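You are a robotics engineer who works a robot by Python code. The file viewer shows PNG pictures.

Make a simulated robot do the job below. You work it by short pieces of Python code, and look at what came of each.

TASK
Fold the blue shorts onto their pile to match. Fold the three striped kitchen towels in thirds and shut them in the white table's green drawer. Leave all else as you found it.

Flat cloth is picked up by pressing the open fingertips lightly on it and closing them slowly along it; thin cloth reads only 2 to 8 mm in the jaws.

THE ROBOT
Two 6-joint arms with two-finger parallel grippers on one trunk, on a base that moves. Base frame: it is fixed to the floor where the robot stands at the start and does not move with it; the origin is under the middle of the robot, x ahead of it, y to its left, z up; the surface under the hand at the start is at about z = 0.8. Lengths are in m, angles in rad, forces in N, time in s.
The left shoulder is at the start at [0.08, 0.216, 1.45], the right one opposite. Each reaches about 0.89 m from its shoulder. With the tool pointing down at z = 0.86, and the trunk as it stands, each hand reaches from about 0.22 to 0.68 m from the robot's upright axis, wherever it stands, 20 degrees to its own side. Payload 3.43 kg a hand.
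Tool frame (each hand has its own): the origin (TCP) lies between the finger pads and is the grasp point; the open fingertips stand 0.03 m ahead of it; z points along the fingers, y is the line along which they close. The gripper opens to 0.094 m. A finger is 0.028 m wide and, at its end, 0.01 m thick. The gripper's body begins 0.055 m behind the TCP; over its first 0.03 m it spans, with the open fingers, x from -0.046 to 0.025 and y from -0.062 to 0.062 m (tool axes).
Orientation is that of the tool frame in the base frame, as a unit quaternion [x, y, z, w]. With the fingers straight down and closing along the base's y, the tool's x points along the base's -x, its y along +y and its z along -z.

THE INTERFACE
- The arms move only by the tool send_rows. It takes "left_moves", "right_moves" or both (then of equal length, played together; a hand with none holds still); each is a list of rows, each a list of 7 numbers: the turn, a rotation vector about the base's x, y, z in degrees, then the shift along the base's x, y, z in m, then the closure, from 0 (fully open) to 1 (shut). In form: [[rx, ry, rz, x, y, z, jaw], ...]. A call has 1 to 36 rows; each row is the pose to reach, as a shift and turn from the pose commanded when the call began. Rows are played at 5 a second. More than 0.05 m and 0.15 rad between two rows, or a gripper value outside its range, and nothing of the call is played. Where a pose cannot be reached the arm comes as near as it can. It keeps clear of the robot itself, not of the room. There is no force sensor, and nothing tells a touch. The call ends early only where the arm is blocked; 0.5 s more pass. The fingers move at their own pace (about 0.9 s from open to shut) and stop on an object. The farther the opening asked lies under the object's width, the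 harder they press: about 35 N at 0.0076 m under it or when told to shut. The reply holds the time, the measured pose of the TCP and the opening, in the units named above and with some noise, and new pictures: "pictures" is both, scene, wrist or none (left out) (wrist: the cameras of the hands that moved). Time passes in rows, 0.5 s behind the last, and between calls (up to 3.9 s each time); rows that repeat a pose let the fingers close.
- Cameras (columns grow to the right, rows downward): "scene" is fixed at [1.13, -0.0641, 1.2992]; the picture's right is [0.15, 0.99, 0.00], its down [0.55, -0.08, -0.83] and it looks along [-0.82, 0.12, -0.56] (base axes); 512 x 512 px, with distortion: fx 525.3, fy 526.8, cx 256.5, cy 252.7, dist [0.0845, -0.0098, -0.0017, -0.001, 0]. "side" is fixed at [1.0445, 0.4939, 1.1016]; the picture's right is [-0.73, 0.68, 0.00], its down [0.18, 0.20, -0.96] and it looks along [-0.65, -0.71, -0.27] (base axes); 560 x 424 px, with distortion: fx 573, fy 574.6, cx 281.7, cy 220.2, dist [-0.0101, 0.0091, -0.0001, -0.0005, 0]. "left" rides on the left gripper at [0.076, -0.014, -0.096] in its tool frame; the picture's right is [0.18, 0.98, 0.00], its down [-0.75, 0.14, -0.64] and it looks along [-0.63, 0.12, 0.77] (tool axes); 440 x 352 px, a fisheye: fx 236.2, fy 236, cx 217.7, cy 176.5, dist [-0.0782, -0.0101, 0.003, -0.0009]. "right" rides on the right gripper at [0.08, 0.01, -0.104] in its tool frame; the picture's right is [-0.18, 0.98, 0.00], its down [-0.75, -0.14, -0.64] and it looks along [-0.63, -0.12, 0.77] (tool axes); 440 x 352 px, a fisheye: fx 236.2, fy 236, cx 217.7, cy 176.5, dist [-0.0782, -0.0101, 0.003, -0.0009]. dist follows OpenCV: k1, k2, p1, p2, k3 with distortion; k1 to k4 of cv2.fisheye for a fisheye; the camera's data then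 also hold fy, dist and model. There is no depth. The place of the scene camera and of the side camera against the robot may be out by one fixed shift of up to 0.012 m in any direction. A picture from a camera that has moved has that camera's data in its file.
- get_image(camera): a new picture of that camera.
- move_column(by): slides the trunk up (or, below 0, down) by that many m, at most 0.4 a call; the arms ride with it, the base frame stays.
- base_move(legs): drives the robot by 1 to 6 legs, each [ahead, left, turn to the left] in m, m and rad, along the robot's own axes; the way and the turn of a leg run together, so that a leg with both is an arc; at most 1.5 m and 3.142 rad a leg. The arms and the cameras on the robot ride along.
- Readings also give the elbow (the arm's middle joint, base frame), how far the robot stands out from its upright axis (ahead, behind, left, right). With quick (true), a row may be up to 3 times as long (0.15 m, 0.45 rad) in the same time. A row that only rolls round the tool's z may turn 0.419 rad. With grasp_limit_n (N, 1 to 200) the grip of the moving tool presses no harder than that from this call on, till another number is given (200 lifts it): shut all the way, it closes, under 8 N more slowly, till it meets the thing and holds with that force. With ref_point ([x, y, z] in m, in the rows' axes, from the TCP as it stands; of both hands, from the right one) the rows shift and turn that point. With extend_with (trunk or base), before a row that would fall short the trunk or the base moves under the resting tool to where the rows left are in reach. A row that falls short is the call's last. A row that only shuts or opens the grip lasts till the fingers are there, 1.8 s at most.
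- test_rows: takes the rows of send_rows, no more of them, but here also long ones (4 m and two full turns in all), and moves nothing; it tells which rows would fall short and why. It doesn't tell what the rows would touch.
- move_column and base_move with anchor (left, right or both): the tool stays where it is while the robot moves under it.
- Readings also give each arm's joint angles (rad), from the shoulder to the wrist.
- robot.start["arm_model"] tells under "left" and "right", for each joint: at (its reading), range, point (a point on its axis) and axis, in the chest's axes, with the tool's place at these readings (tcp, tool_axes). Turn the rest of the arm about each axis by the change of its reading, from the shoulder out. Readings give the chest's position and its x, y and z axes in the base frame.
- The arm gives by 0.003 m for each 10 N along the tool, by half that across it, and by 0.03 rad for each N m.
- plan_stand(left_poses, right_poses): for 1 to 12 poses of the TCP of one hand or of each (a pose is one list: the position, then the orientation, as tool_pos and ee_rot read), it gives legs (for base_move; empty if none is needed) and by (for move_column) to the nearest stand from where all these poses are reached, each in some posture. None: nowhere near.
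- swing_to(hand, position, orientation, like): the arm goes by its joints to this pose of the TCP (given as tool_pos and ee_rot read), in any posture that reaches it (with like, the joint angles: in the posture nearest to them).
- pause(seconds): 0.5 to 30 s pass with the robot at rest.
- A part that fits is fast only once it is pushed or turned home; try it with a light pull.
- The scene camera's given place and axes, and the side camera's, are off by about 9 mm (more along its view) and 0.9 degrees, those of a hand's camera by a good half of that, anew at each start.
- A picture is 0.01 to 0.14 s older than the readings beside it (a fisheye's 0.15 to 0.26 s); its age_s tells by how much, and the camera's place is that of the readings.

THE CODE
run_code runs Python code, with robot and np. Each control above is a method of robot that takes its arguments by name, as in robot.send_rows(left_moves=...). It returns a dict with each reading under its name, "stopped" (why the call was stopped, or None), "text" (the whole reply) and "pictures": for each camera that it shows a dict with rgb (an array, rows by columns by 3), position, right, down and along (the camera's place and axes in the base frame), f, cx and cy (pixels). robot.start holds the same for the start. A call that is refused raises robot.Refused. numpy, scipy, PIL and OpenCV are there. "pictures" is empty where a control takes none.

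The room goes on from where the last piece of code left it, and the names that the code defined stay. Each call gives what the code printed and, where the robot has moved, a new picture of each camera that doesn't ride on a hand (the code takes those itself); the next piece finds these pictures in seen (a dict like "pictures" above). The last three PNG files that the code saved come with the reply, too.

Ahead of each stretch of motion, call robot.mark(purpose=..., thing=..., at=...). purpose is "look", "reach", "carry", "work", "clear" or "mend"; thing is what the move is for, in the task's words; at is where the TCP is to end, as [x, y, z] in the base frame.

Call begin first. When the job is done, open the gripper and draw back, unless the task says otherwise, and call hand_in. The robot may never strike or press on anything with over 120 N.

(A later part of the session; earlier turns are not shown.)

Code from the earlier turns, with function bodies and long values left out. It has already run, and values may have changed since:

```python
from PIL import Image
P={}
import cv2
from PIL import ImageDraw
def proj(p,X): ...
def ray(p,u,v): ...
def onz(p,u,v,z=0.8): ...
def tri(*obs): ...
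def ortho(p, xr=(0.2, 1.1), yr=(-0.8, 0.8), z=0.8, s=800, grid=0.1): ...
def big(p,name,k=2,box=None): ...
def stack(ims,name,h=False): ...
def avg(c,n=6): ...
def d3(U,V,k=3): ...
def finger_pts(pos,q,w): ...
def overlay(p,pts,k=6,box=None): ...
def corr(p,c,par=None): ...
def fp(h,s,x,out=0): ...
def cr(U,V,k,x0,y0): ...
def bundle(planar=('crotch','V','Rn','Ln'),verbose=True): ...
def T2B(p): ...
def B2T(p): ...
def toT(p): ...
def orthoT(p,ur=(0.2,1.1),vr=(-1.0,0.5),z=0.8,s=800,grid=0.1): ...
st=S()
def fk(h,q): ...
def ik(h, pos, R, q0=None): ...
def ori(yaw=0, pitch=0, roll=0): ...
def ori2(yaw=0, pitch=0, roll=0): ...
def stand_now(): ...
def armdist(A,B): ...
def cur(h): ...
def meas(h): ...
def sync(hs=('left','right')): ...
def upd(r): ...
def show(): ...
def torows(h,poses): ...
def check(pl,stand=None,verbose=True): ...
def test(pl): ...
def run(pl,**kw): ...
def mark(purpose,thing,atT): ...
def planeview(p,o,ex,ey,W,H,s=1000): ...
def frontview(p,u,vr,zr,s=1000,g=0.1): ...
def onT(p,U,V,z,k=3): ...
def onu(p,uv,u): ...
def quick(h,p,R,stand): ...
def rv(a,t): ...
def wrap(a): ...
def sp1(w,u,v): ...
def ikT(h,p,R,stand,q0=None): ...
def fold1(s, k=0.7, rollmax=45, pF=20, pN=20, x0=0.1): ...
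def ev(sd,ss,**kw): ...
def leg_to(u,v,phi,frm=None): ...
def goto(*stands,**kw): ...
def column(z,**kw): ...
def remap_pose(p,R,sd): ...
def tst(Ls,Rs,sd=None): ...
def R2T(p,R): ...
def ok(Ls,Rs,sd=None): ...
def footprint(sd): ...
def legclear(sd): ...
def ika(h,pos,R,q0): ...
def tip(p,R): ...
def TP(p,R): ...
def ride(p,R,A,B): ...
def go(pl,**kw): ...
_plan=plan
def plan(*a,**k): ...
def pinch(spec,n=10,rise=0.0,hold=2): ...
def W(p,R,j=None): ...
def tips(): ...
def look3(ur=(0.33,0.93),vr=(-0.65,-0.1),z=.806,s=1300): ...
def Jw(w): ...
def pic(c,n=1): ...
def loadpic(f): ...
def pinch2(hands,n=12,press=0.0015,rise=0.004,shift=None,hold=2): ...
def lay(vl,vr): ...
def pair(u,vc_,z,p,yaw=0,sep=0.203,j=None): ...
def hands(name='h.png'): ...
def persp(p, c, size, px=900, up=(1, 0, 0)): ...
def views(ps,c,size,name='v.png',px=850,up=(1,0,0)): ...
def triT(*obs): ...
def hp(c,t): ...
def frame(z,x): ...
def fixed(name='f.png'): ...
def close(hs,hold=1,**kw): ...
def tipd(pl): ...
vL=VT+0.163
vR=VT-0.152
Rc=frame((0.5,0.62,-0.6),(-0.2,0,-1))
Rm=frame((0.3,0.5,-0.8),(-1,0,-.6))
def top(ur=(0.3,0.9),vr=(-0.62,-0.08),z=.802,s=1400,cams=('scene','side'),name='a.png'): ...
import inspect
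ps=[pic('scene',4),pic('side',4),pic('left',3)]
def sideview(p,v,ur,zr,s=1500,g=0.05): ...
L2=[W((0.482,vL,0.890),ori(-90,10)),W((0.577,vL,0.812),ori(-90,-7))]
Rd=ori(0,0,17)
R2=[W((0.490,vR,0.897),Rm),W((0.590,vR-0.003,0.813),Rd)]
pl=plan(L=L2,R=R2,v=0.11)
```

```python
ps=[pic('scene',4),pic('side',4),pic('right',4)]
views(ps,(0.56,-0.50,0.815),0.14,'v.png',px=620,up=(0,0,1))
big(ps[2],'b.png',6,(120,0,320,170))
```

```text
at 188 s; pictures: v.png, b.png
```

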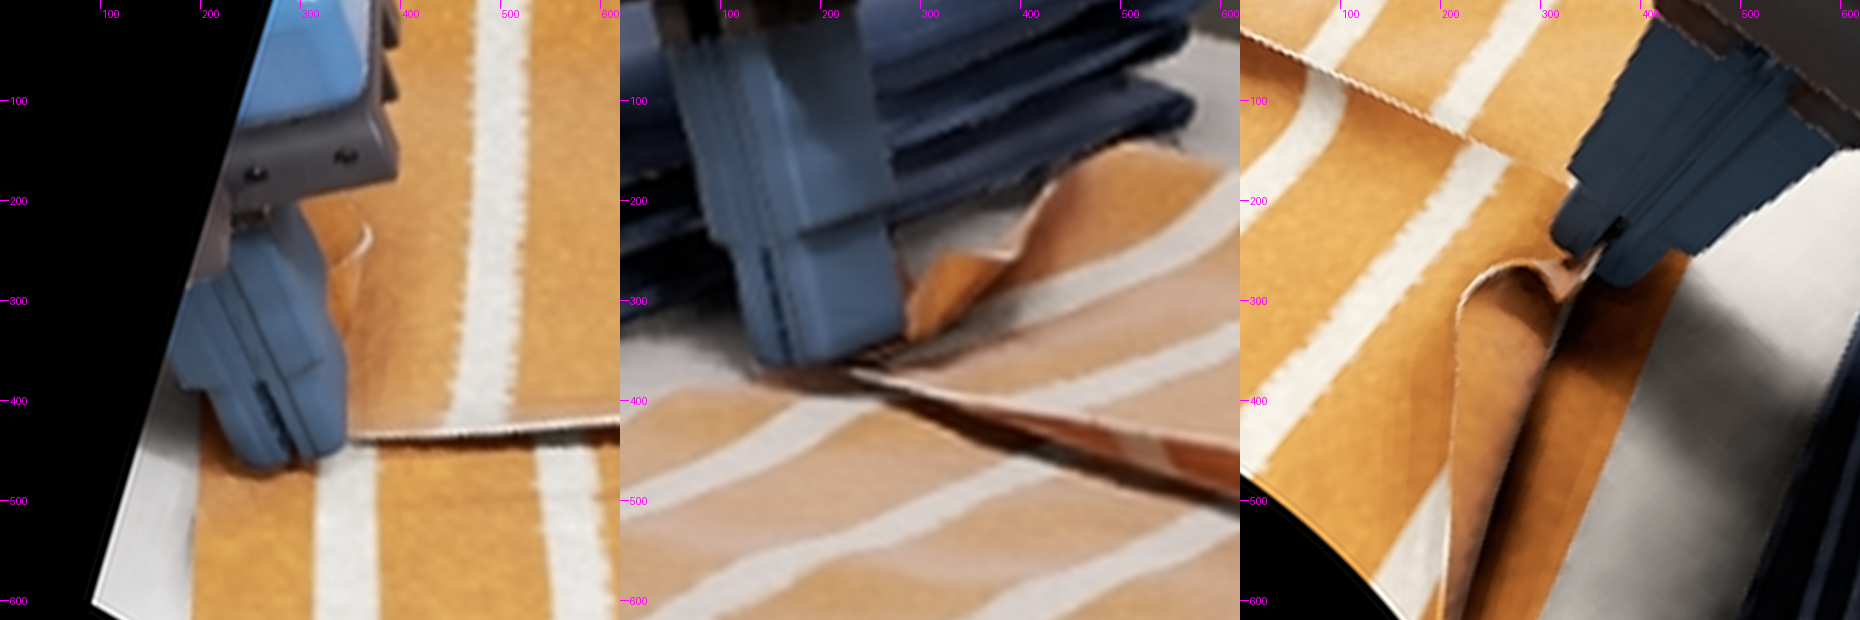

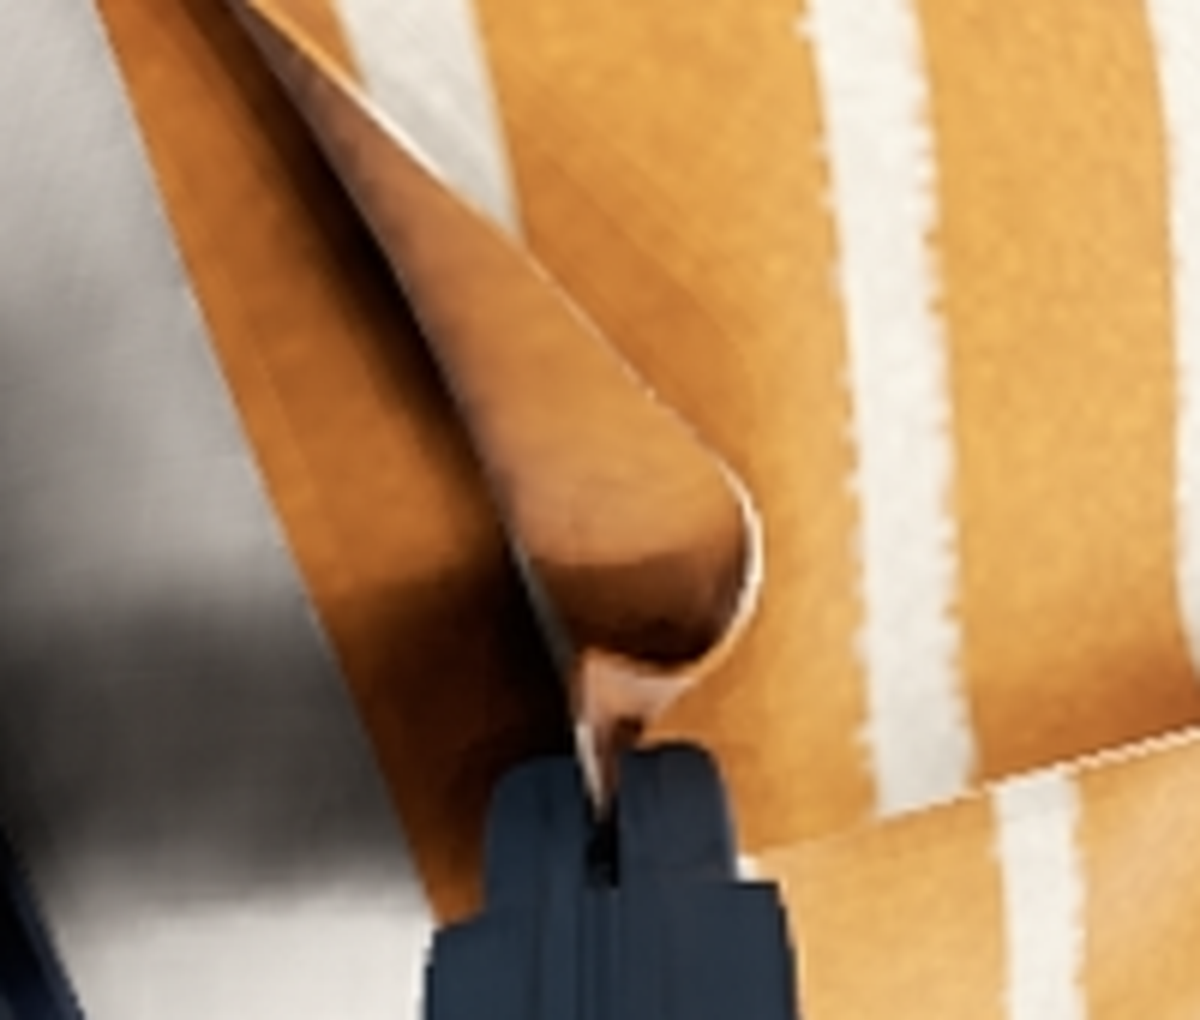

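```python
mark('work','orange kitchen towel',(0.58,-0.168,0.84))
L=[W((0.579,-0.168,0.810),ori(-90,-7))]
R=[W((0.594,-0.486,0.811),Rd)]
go(plan(L=L,R=R,v=0.05))
L=[W((0.590,-0.168,0.813),ori(-90,-5),Jw(0.040)),W((0.597,-0.170,0.840),ori(-90,0),Jw(0.040)),W((0.595,-0.175,0.860),ori(-90,3),Jw(0.036)),W((0.590,-0.183,0.872),ori(-90,5),Jw(0.032))]
R=[W((0.590,-0.500,0.812),ori(0,0,14),Jw(0.024)),W((0.587,-0.530,0.816),ori(0,0,10),Jw(0.024)),W((0.600,-0.525,0.855),ori(25,3,3),Jw(0.028)),W((0.625,-0.505,0.872),ori(90,8),Jw(0.032))]
pl=plan(L=L,R=R,v=0.08)
check(pl)
for i in range(len(pl['right'])):
    p_,R_,j_=pl['right'][i][:3]; print(i, tip(p_,R_).round(3) if False else (p_+R_.apply([0,0,0.03])).round(3), round(j_,2), (pl['left'][i][0]+pl['left'][i][1].apply([0,0,0.03])).round(3), round(pl['left'][i][2],2))
```

```text
every row is in reach
t 190.1 stopped None stand [-0.039  -0.2505  0.0868  1.3498]
left T [ 0.5828 -0.1702  0.84  ] err [ 0.0002 -0.0022  0.0002] rot err 0.2 w 0.0046 q [-0.23  0.73  0.    0.77  0.03 -1.61 -1.34]
right T [ 0.5932 -0.4968  0.8398] err [-0.0008 -0.0021  0.0001] rot err 0.4 w 0.0019 q [ 0.16  0.63  0.    0.92  0.3  -1.6  -0.16]
rows 20 ik err [0. 0.] at [0 0] arm dist 0.320 at 19 elbow z 1.069 dq 0.11 
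  end q {'left': array([-0.27,  0.59,  0.  ,  1.21, -0.02, -1.72, -1.3 ]), 'right': array([ 0.07,  0.6 ,  0.  ,  1.19,  0.01, -1.65, -1.64])}
0 [ 0.594 -0.488  0.811] 1.0 [ 0.58  -0.168  0.81 ] 1.0
1 [ 0.592 -0.492  0.811] 0.91 [ 0.584 -0.168  0.812] 0.85
2 [ 0.59  -0.502  0.812] 0.76 [ 0.589 -0.168  0.817] 0.6
3 [ 0.589 -0.514  0.815] 0.76 [ 0.593 -0.169  0.826] 0.6
4 [ 0.589 -0.524  0.819] 0.76 [ 0.595 -0.17   0.837] 0.6
5 [ 0.591 -0.528  0.827] 0.76 [ 0.596 -0.171  0.845] 0.6
6 [ 0.594 -0.527  0.836] 0.72 [ 0.596 -0.173  0.85 ] 0.6
7 [ 0.597 -0.526  0.846] 0.72 [ 0.595 -0.174  0.855] 0.6
8 [ 0.6   -0.525  0.853] 0.72 [ 0.595 -0.175  0.859] 0.6
9 [ 0.603 -0.523  0.857] 0.72 [ 0.594 -0.176  0.861] 0.6
10 [ 0.605 -0.521  0.859] 0.72 [ 0.594 -0.177  0.863] 0.6
11 [ 0.608 -0.519  0.86 ] 0.72 [ 0.593 -0.178  0.864] 0.6
12 [ 0.61  -0.517  0.862] 0.66 [ 0.593 -0.178  0.865] 0.6
13 [ 0.613 -0.515  0.864] 0.66 [ 0.592 -0.179  0.866] 0.66
14 [ 0.616 -0.513  0.866] 0.66 [ 0.592 -0.18   0.868] 0.66
15 [ 0.618 -0.511  0.867] 0.66 [ 0.591 -0.181  0.869] 0.66
16 [ 0.621 -0.509  0.869] 0.66 [ 0.591 -0.182  0.87 ] 0.66
17 [ 0.623 -0.507  0.871] 0.66 [ 0.59  -0.182  0.871] 0.66
18 [ 0.624 -0.505  0.872] 0.66 [ 0.59  -0.183  0.872] 0.66
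19 [ 0.625 -0.505  0.872] 0.66 [ 0.59  -0.183  0.872] 0.66
at 190 s; pictures: scene, side
```

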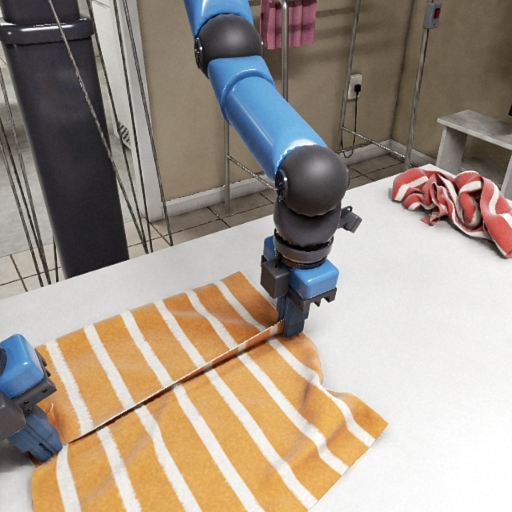

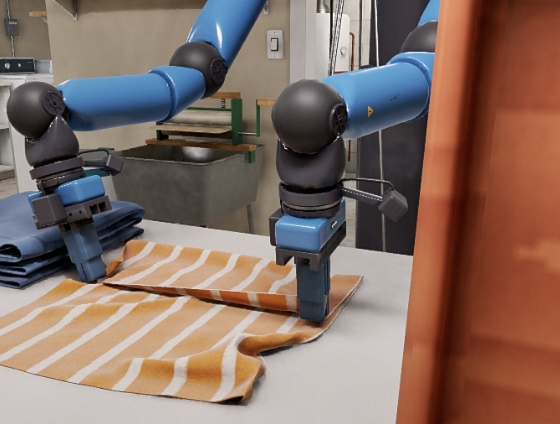

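```python
def release(**w):
    rows={h+'_moves':[[0,0,0,0,0,0,Jw(x)]] for h,x in w.items()}
    r=robot.send_rows(**rows); upd(r)
    for h,x in w.items(): st['jaw'][h]=Jw(x)
    return r
print(st.keys(), st['jaw'])
def withopen(pl,**w):
    # put a row that only opens the grip ahead of a planned path
    out={}
    for h,rows in pl.items():
        p_,R_=cur(h)[:2]
        j=Jw(w[h]) if h in w else st['jaw'][h]
        out[h]=[(np.array(p_),R_,j)]+[(a,b,min(c,j) if i<3 else c) for i,(a,b,c) in enumerate(rows)]
    return out
print(type(pl['left'][0]),len(pl['left'][0]),cur('left'))
```

```text
Traceback (most recent call last):
  File "code82", line 6, in <module>
    print(st.keys(), st['jaw'])
          ^^^^^^^
AttributeError: 'S' object has no attribute 'keys'
at 190 s; pictures: none, as the robot has not moved
```

```python
print(vars(st).keys() if vars(st) else dir(st), st.jaw, st.cmd)
print(type(pl['left'][0]),len(pl['left'][0]),cur('left'))
import dis
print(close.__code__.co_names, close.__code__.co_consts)
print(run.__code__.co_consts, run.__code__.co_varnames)
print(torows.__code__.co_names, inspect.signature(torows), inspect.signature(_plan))
```

```text
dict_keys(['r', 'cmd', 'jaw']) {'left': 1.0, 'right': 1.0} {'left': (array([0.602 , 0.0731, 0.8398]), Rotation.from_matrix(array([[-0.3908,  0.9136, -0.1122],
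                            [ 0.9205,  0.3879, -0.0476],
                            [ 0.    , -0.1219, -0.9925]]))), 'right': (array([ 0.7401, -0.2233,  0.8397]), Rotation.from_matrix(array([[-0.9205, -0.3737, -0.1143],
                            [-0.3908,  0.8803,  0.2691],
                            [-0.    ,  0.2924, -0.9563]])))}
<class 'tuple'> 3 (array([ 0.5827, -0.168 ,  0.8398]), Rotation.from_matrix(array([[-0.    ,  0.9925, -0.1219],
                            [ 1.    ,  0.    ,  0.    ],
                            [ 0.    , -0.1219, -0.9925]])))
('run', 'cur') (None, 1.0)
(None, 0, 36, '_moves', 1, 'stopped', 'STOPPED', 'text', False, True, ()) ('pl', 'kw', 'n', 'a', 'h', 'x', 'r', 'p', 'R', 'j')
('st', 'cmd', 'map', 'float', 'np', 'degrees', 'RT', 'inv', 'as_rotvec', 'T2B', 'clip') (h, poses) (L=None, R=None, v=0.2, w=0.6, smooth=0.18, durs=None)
at 190 s; pictures: none, as the robot has not moved
```

```python
def release(**w):
    return run({h:[(*cur(h)[:2],Jw(x))] for h,x in w.items()})
mark('clear','orange kitchen towel',(0.59,-0.183,0.90))
release(left=0.036,right=0.024)
L=[W((0.590,-0.168,0.815),ori(-90,-5)),W((0.597,-0.170,0.840),ori(-90,0)),W((0.595,-0.175,0.860),ori(-90,3)),W((0.590,-0.183,0.872),ori(-90,5),Jw(0.032))]
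R=[W((0.589,-0.505,0.811),ori(0,0,13)),W((0.587,-0.534,0.814),ori(0,0,10)),W((0.600,-0.525,0.858),ori(25,3,3)),W((0.625,-0.505,0.872),ori(90,8),Jw(0.032))]
pl=plan(L=L,R=R,v=0.08,w=0.7)
go(pl); tips(); look3()
```

```text
t 191.7 stopped None stand [-0.0389 -0.2504  0.0868  1.3498]
left T [ 0.5823 -0.1696  0.8396] err [-0.0003 -0.0016 -0.0002] rot err 0.2 w 0.0357 q [-0.23  0.72  0.    0.78  0.03 -1.62 -1.34]
right T [ 0.5939 -0.4965  0.8391] err [-0.0001 -0.0017 -0.0006] rot err 0.4 w 0.0239 q [ 0.16  0.63  0.    0.92  0.3  -1.6  -0.16]
every row is in reach
t 195.8 stopped None stand [-0.039  -0.2505  0.0868  1.3498]
left T [ 0.5877 -0.1846  0.9017] err [ 0.0003 -0.0016 -0.0002] rot err 0.3 w 0.0315 q [-0.27  0.59  0.    1.21 -0.02 -1.72 -1.3 ]
right T [ 0.6207 -0.5065  0.9013] err [-0.0001 -0.0015 -0.0004] rot err 0.1 w 0.0319 q [ 0.07  0.6   0.    1.19  0.01 -1.65 -1.64]
left tip [ 0.5901 -0.1847  0.8718] z [ 0.0821 -0.0008 -0.9966] y [0.9966 0.0006 0.0821]
right tip [ 0.6249 -0.5064  0.8716] z [ 0.1401  0.0016 -0.9901] y [-0.9901  0.0018 -0.1401]
at 196 s; pictures: scene, side, h.png, a.png, s.png
```

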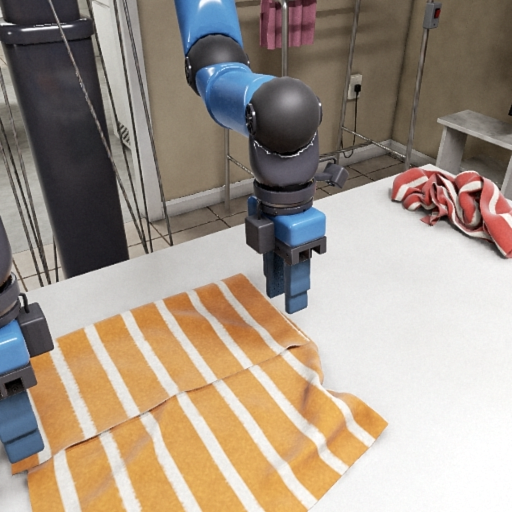

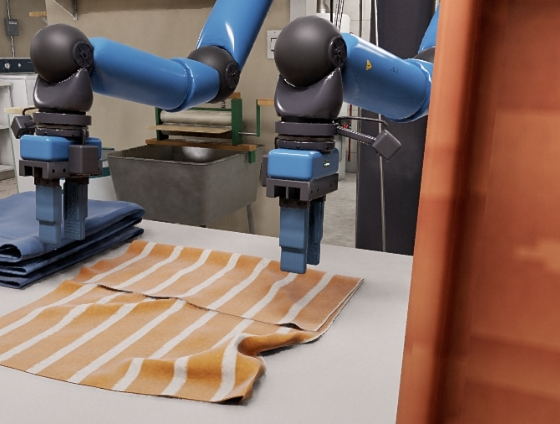

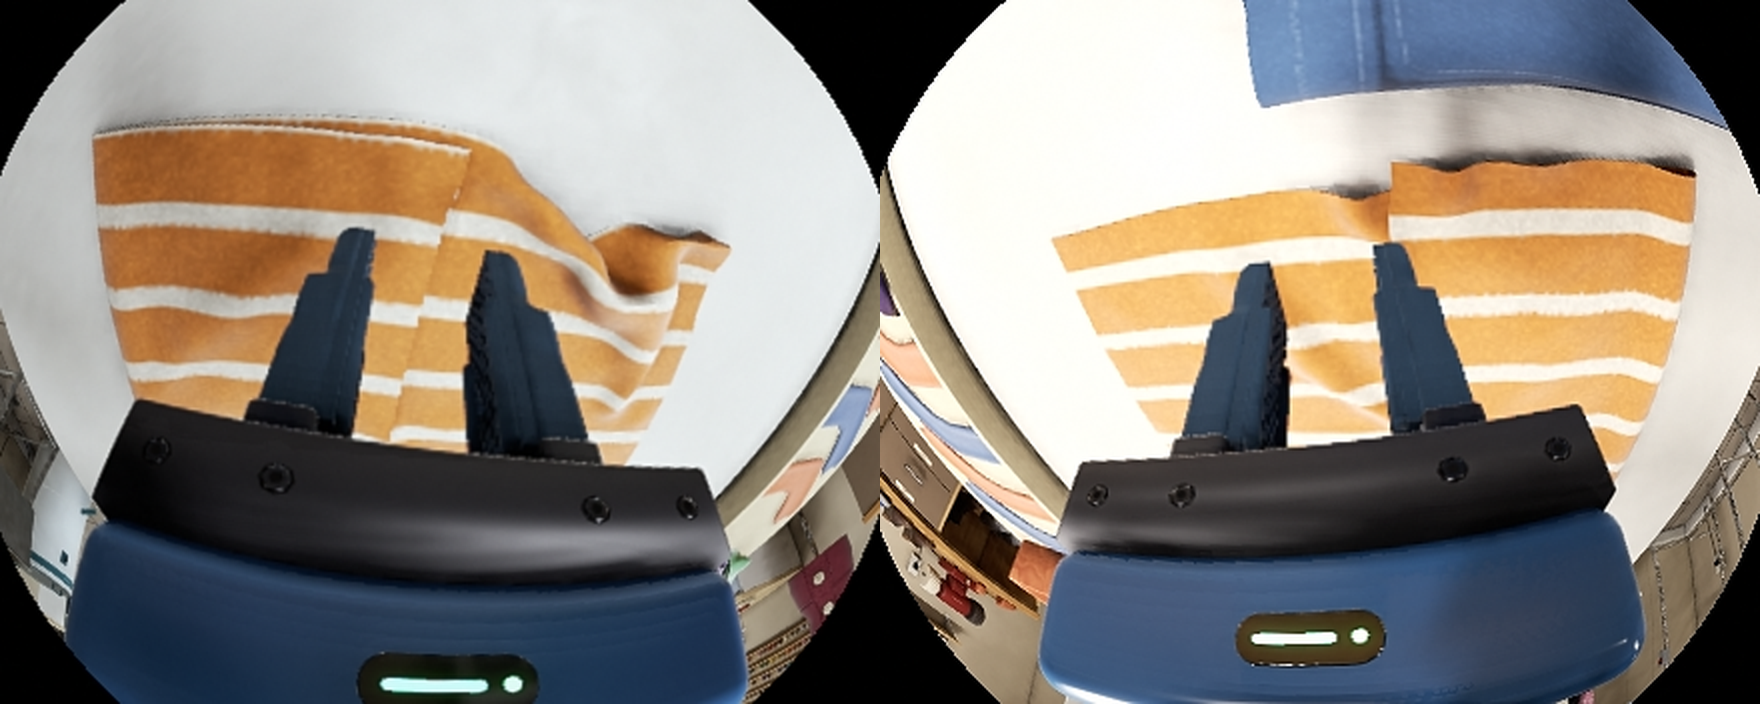

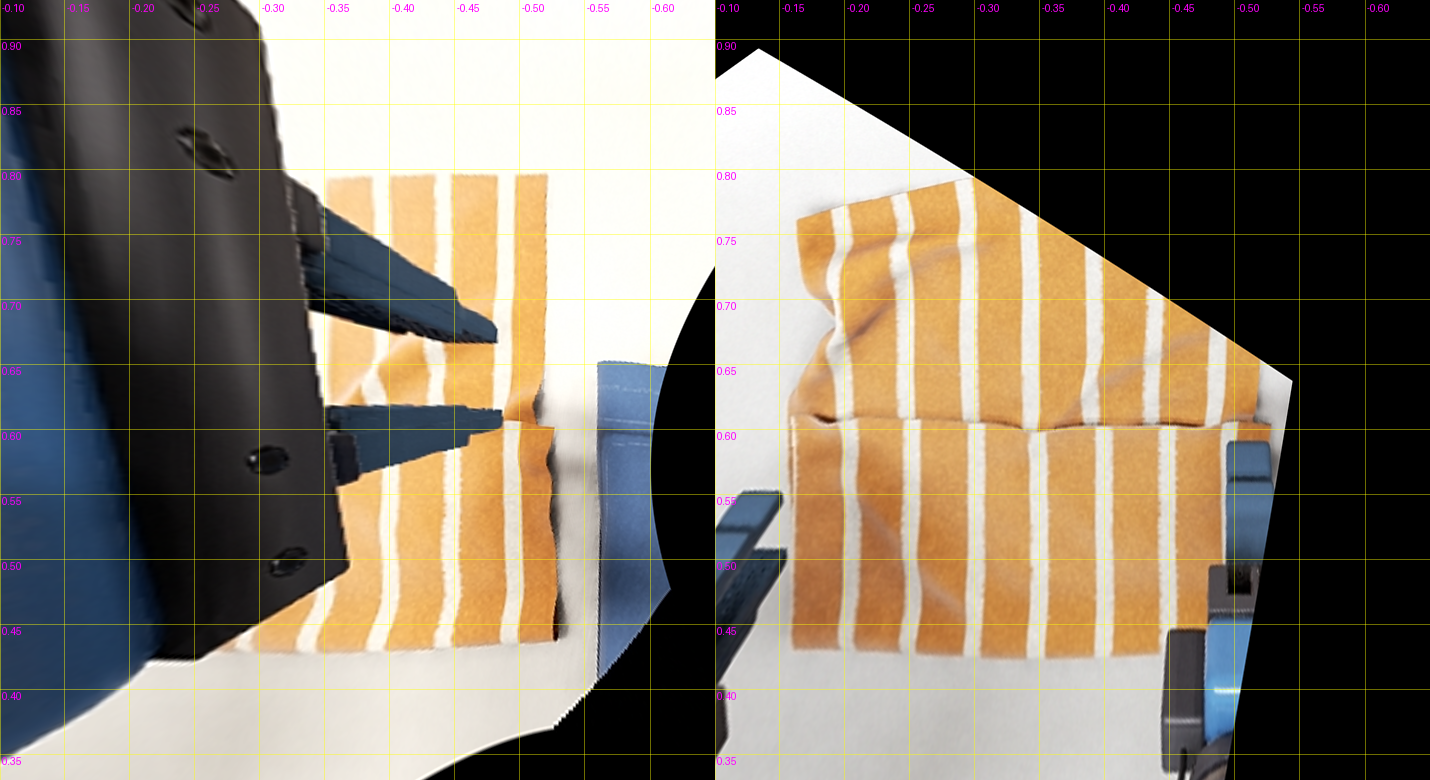

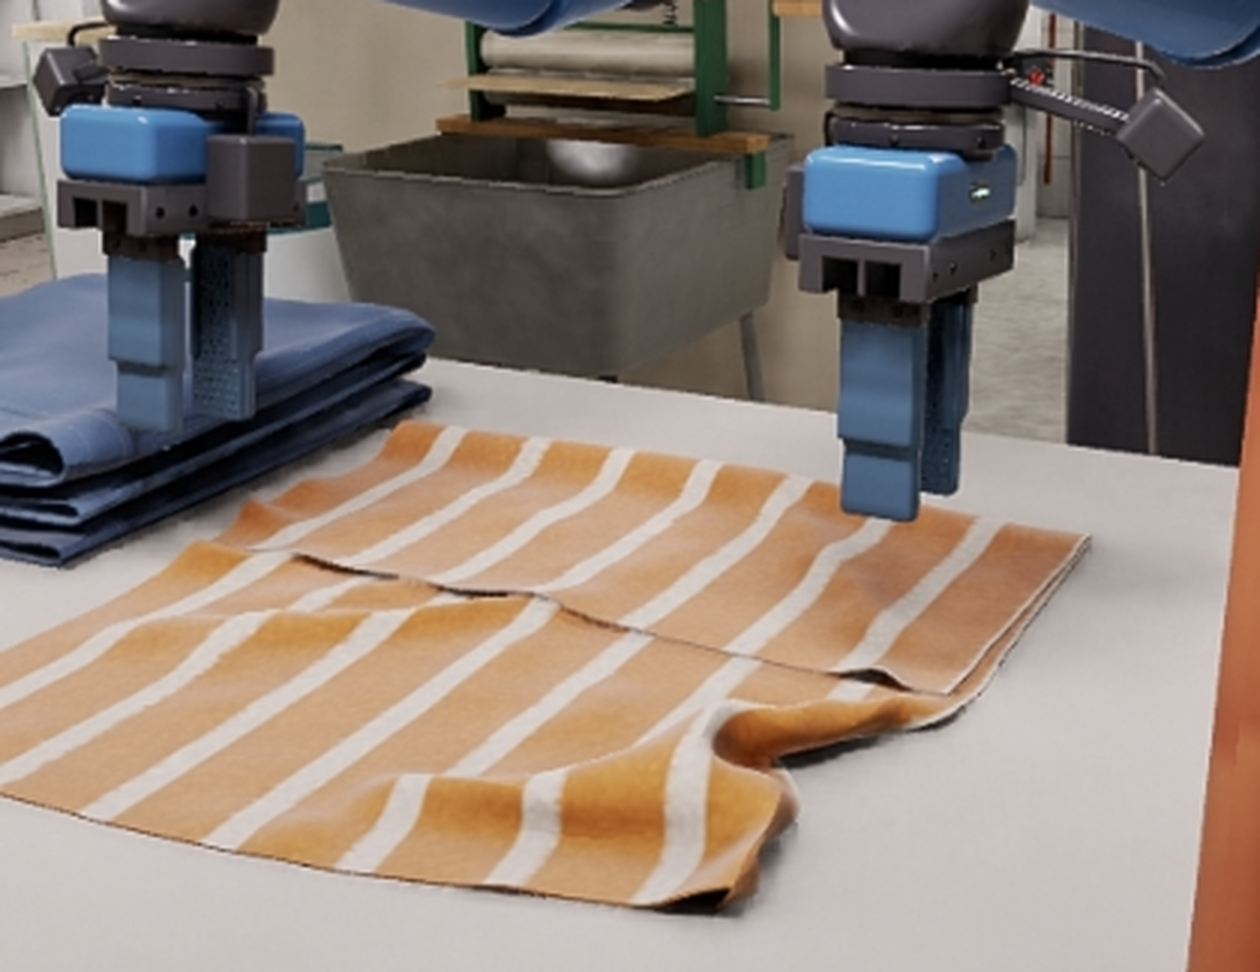

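```python
SD=(0.12,-0.25,0.0,1.35)
print(legclear(SD))
def f2(vl,vr,uL,uR,ufold,uend):
    Lp=[W((uL,vl,0.801),ori(-90,0)),W((0.76,vl,0.86),ori(-90,3)),W((0.70,vl,0.92),ori(-90,8)),W((ufold+0.005,vl,0.965),ori(-90,15)),W((0.52,vl,0.895),ori(-90,10)),W((uend,vl,0.813),ori(-90,5))]
    Rp=[W((uR,vr,0.801),ori(90,0)),W((0.76,vr,0.86),ori(90,3)),W((0.70,vr,0.92),ori(90,8)),W((ufold+0.005,vr,0.965),ori(90,15)),W((0.52,vr,0.895),ori(90,10)),W((uend,vr,0.813),ori(90,5))]
    return Lp,Rp
Lp,Rp=f2(-0.183,-0.503,0.755,0.782,0.612,0.445)
for a_,b_ in zip(Lp,Rp):
    ql,el=ikT('left',a_[0],a_[1],SD)[:2] if False else (None,None)
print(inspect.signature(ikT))
r=tst([(a[0],a[1],0.7) for a in Lp],[(a[0],a[1],0.7) for a in Rp],SD)
print(r)
```

```text
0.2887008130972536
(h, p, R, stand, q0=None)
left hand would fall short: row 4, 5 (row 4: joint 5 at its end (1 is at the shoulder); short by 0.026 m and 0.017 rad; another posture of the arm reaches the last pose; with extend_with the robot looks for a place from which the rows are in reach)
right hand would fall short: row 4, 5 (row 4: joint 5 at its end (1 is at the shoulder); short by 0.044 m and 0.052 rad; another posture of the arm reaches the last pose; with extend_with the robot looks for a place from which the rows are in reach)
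at 196 s; pictures: scene, side
```

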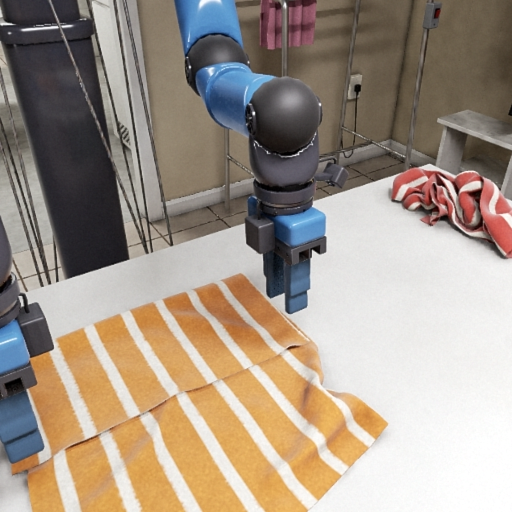

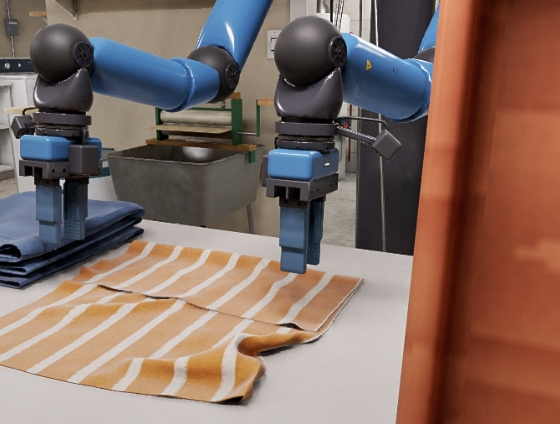

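```python
def f2(vl,vr,uL,uR,ufold,uend,pp=(0,6,16,25,19,12)):
    us=[None,0.755,0.70,ufold+0.005,0.52,uend]; zs=[0.801,0.865,0.925,0.965,0.893,0.813]
    Lp=[W((uL if u is None else u,vl,z),ori(-90,p)) for u,z,p in zip(us,zs,pp)]
    Rp=[W((uR if u is None else u,vr,z),ori(90,p)) for u,z,p in zip(us,zs,pp)]
    return Lp,Rp
Lp,Rp=f2(-0.183,-0.503,0.755,0.782,0.612,0.445)
for h,ws_ in (('left',Lp),('right',Rp)):
    q0=None
    for a_ in ws_:
        out=ikT(h,a_[0],a_[1],SD,q0); q0=out[0]; print(h,np.round(out[0],2),out[1] if np.isscalar(out[1]) else np.round(out[1],3))
r=tst([(a[0],a[1],0.7) for a in Lp],[(a[0],a[1],0.7) for a in Rp],SD)
print(r)
```

```text
left [-0.26  0.7   0.    0.8   0.   -1.5  -1.31] 0.0
left [-0.27  0.59  0.    1.19 -0.03 -1.68 -1.3 ] 0.0
left [-0.33  0.37  0.    1.72 -0.09 -1.82 -1.28] 0.0
left [-0.44  0.14  0.    2.15 -0.19 -1.88 -1.23] 0.0
left [-0.55 -0.12  0.    2.22 -0.18 -1.81 -1.09] 0.0
left [-0.65 -0.29  0.    2.14 -0.13 -1.68 -0.95] 0.0
right [ 0.06  0.74  0.    0.72 -0.   -1.46 -1.63] 0.0
right [ 0.07  0.53  0.    1.29  0.01 -1.72 -1.64] 0.0
right [ 0.09  0.31  0.    1.81  0.02 -1.84 -1.65] 0.0
right [ 0.12  0.07  0.    2.25  0.05 -1.88 -1.66] 0.0
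right [ 0.15 -0.23  0.    2.32  0.05 -1.76 -1.7 ] 0.0
right [ 0.19 -0.43  0.    2.23  0.04 -1.6  -1.75] 0.0
every row is in reach
at 196 s; pictures: scene, side
```

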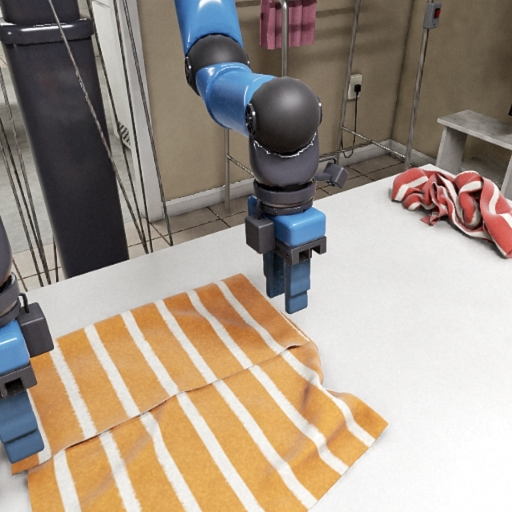

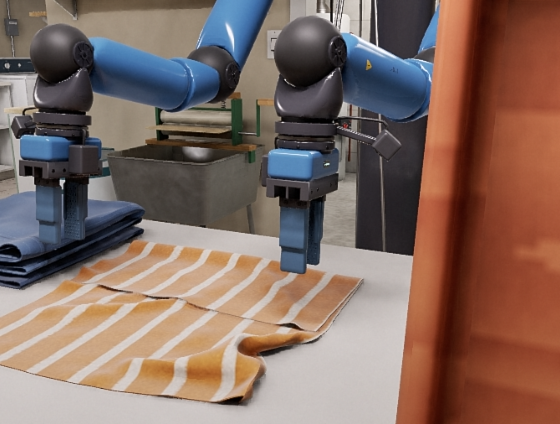

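```python
mark('reach','orange kitchen towel',(0.75,-0.185,0.90))
goto((0.122,-0.25,0.0)); tips()
hands()
a=orthoT(P['left'],(0.60,0.88),(-0.36,-0.08),0.803,2400,0.02); b=orthoT(P['right'],(0.60,0.88),(-0.62,-0.34),0.803,2400,0.02)
stack([a,b],'a.png',True)
ps=[pic('scene',3),pic('side',3),P['left']]
V=views(ps,(0.745,-0.19,0.81),0.16,'v.png',px=620,up=(0,0,1))
```

```text
[[0.16098569554418157, 0.00036118326242879544, -0.0015145876354208387]] None
t 198.3 stopped None stand [ 0.121  -0.2498 -0.4289  1.3498]
left T [ 0.7483 -0.187   0.9025] err [0. 0. 0.] rot err 0.0 w 0.0315 q [-0.27  0.59  0.    1.22 -0.02 -1.72 -1.3 ]
right T [ 0.7806 -0.509   0.9019] err [0. 0. 0.] rot err 0.0 w 0.0319 q [ 0.07  0.6   0.    1.19  0.01 -1.65 -1.64]
left tip [ 0.751  -0.1871  0.8726] z [ 0.0876 -0.0021 -0.9962] y [ 0.9962 -0.0038  0.0876]
right tip [ 0.7848 -0.509   0.8722] z [ 0.14    0.0012 -0.9902] y [-0.9901  0.0079 -0.1399]
at 198 s; pictures: scene, side, h.png, a.png, v.png
```

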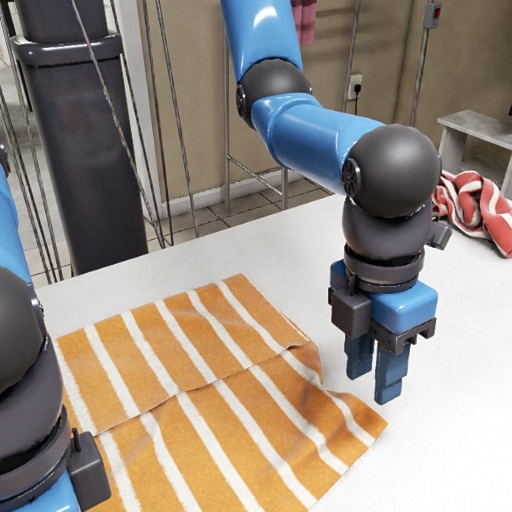

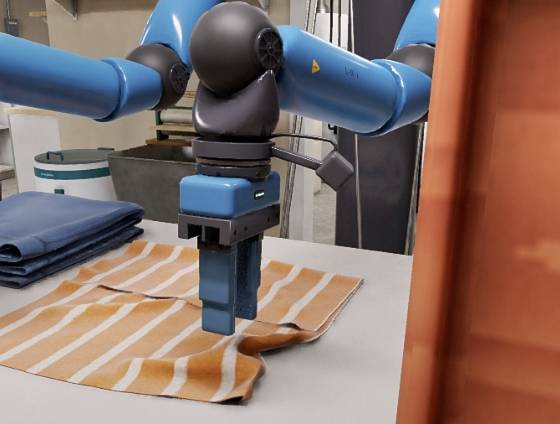

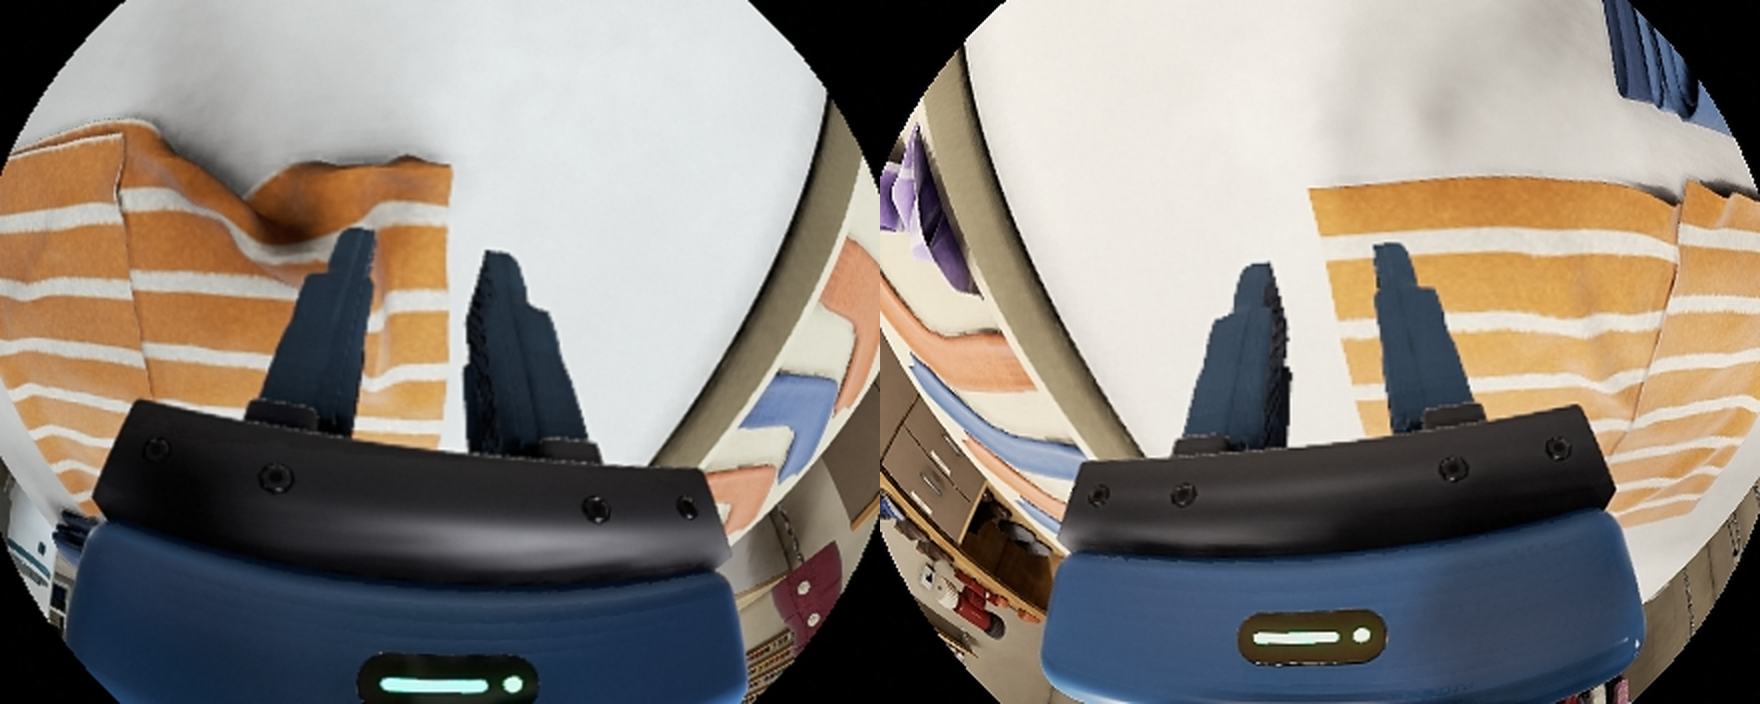

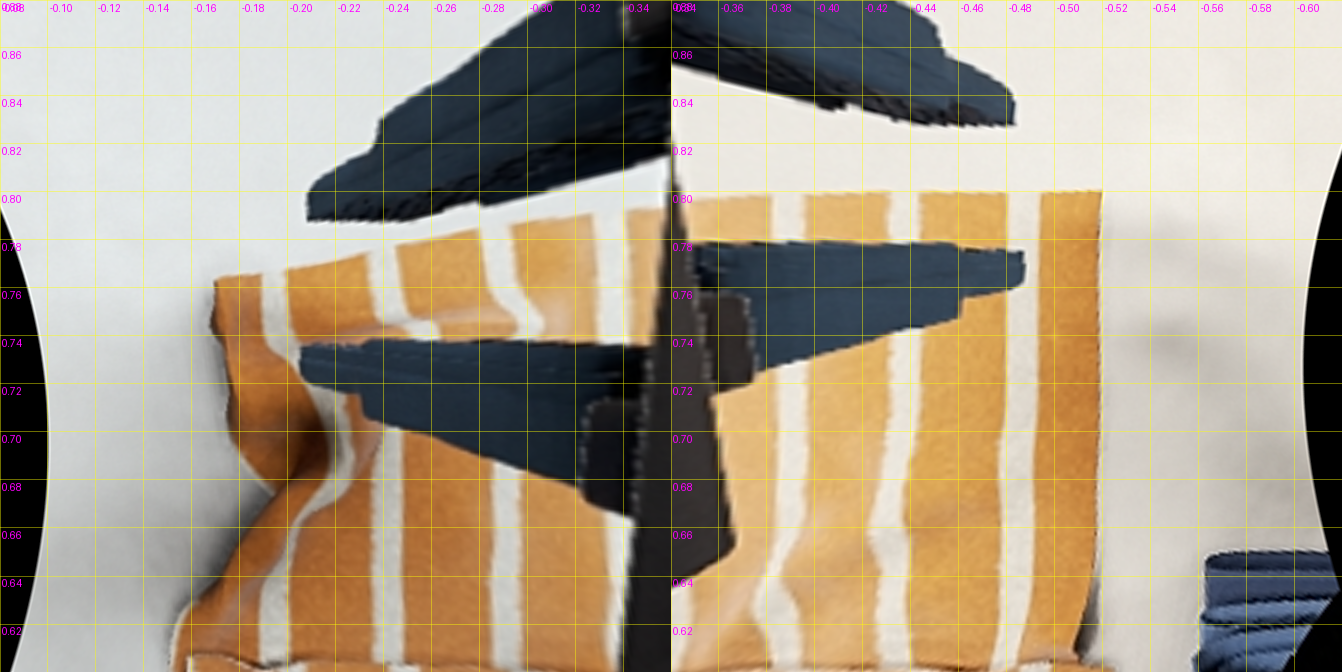

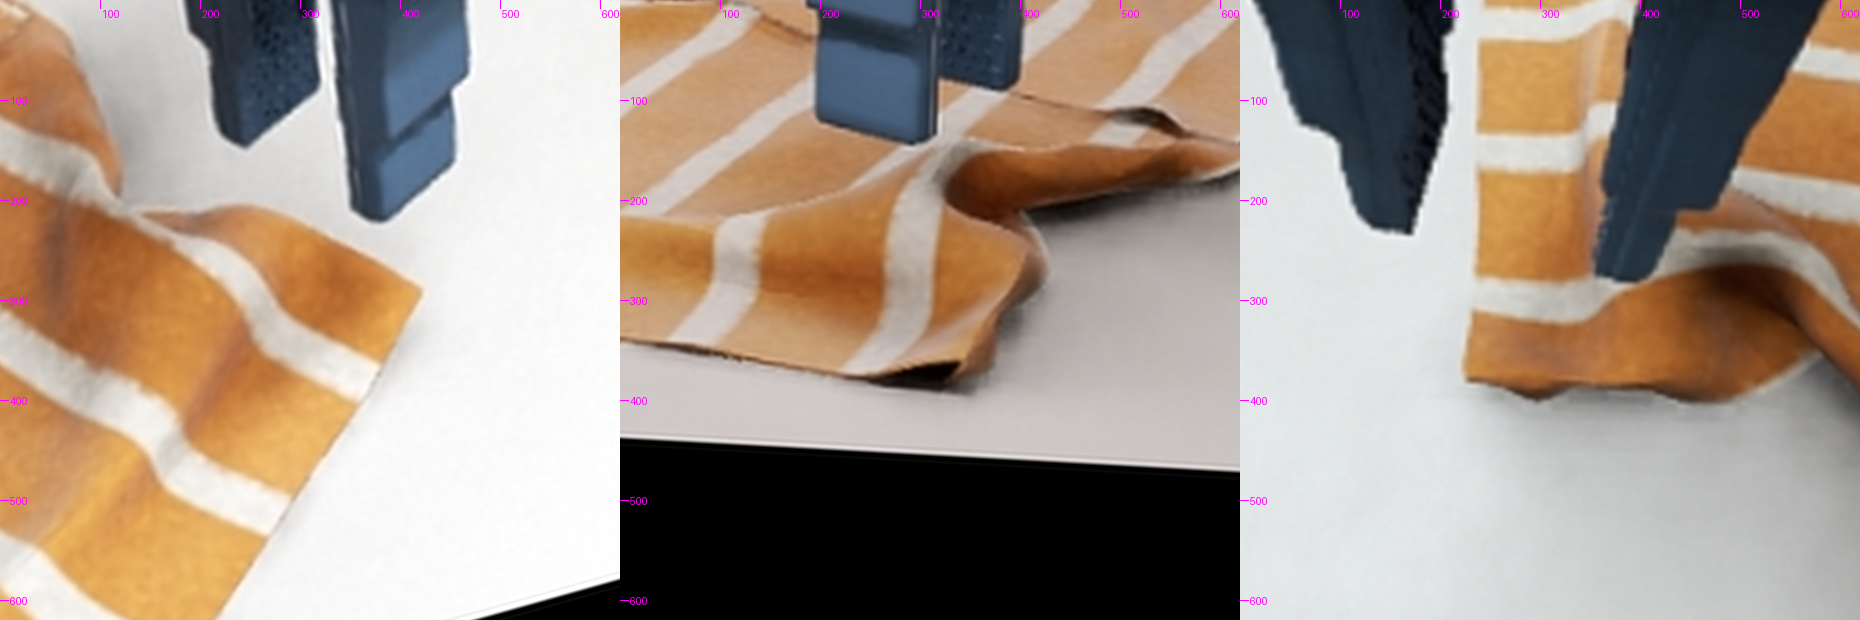

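```python
import io
def brief(f):
    out=[]
    for i in dis.get_instructions(f):
        if i.opname in('RESUME','PRECALL','PUSH_NULL','CACHE','COPY_FREE_VARS','MAKE_CELL'): continue
        out.append((i.argrepr if i.argrepr else i.opname.split('_')[0].lower()) if not i.opname.startswith('STORE') else '=>'+i.argrepr+';')
    print(' '.join(out))
    for c in f.co_consts if hasattr(f,'co_consts') else f.__code__.co_consts:
        if hasattr(c,'co_code'): print('  sub:'); brief(c)
brief(pinch2); print(); brief(plan); print(); brief(go); print(); brief(close)
```

```text
build =>pl; hands get to L9 =>h; cur + NULL h call unpack =>p, R; st jaw h binary =>j0, shift; to to L2 h, shift contains to L3 np zeros + NULL|self 3 call to L4 np array + NULL|self shift, h binary call =>d, press; to to L5 p 0 0 press build - R, j0 build build to L6 build =>rows; range + NULL 1 n 1 + hold + call get to L8 =>i; min + NULL 1 i, n / call =>s, rows; append + NULL|self p, d s * + 0 0 press unary rise np clip + NULL|self i, n - 1 + hold 1 + / 0 1 call * + build + R, j0 1 j0 - s * + build call pop to L7 end pop rows, pl h =>; to L1 end pop pl return

_plan + NULL a build k dict call =>pl; pl items + NULL|self call get to L9 unpack =>h, rows; st jaw h binary =>last, rows; -1 binary 2 binary =>fin; enumerate + NULL rows call get to L8 unpack =>i; unpack =>p, R; =>j; i len + NULL rows call 1 - bool(<) to L7 abs + NULL j, last - call 0.036 bool(<) to L4 0 abs + NULL fin, j - call swap copy bool(<) to L3 0.036 bool(<) to L7 to L4 pop to L7 abs + NULL j, last - call 0.036 bool(<) to L5 last to L6 fin =>j; p, R j build rows, i =>; j =>last; to L2 end pop to L1 end pop pl return

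test + NULL pl call =>r; 'every row is in reach' r 'text' binary contains to L1 run + NULL pl build build kw dict call return check + NULL pl call pop print + NULL 'NOT RUN' call pop False

run + NULL hs get h swap build swap get to L2 =>h, h; build cur + NULL h call list 1.0 list INTRINSIC_LIST_TO_TUPLE build hold * map to L1 end pop swap =>h; build build kw dict call return swap pop swap =>h; reraise
at 198 s; pictures: none, as the robot has not moved
```

```python
mark('reach','orange kitchen towel',(0.756,-0.208,0.83))
L=[W((0.757,-0.207,0.835),ori(-78,1),Jw(0.028)),W((0.757,-0.207,0.8012),ori(-78,0),Jw(0.028))]
R=[W((0.784,-0.497,0.835),ori(90,1),Jw(0.028)),W((0.784,-0.497,0.8012),ori(90,0),Jw(0.028))]
print(ori(-78,0).apply([0,1,0]), ori(-102,0).apply([0,1,0]))
pl=plan(L=L,R=R,v=0.06)
go(pl); tips()
hands(); fixed()
```

```text
[0.9781 0.2079 0.    ] [ 0.9781 -0.2079  0.    ]
every row is in reach
t 200.6 stopped None stand [ 0.1211 -0.2498 -0.4289  1.3499]
left T [ 0.7577 -0.2069  0.8316] err [0.0007 0.0001 0.0004] rot err 0.3 w 0.0277 q [-0.3   0.72  0.    0.75 -0.   -1.48 -1.06]
right T [ 0.7854 -0.4968  0.8325] err [0.0014 0.0002 0.0013] rot err 0.1 w 0.0277 q [ 0.05  0.75  0.    0.7   0.   -1.46 -1.62]
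left tip [ 0.7578 -0.2069  0.8016] z [ 0.0044  0.001  -1.    ] y [0.9779 0.2091 0.0045]
right tip [ 0.7854 -0.4968  0.8025] z [-0.0011  0.0017 -1.    ] y [-1.      0.      0.0011]
at 201 s; pictures: scene, side, h.png, f.png
```

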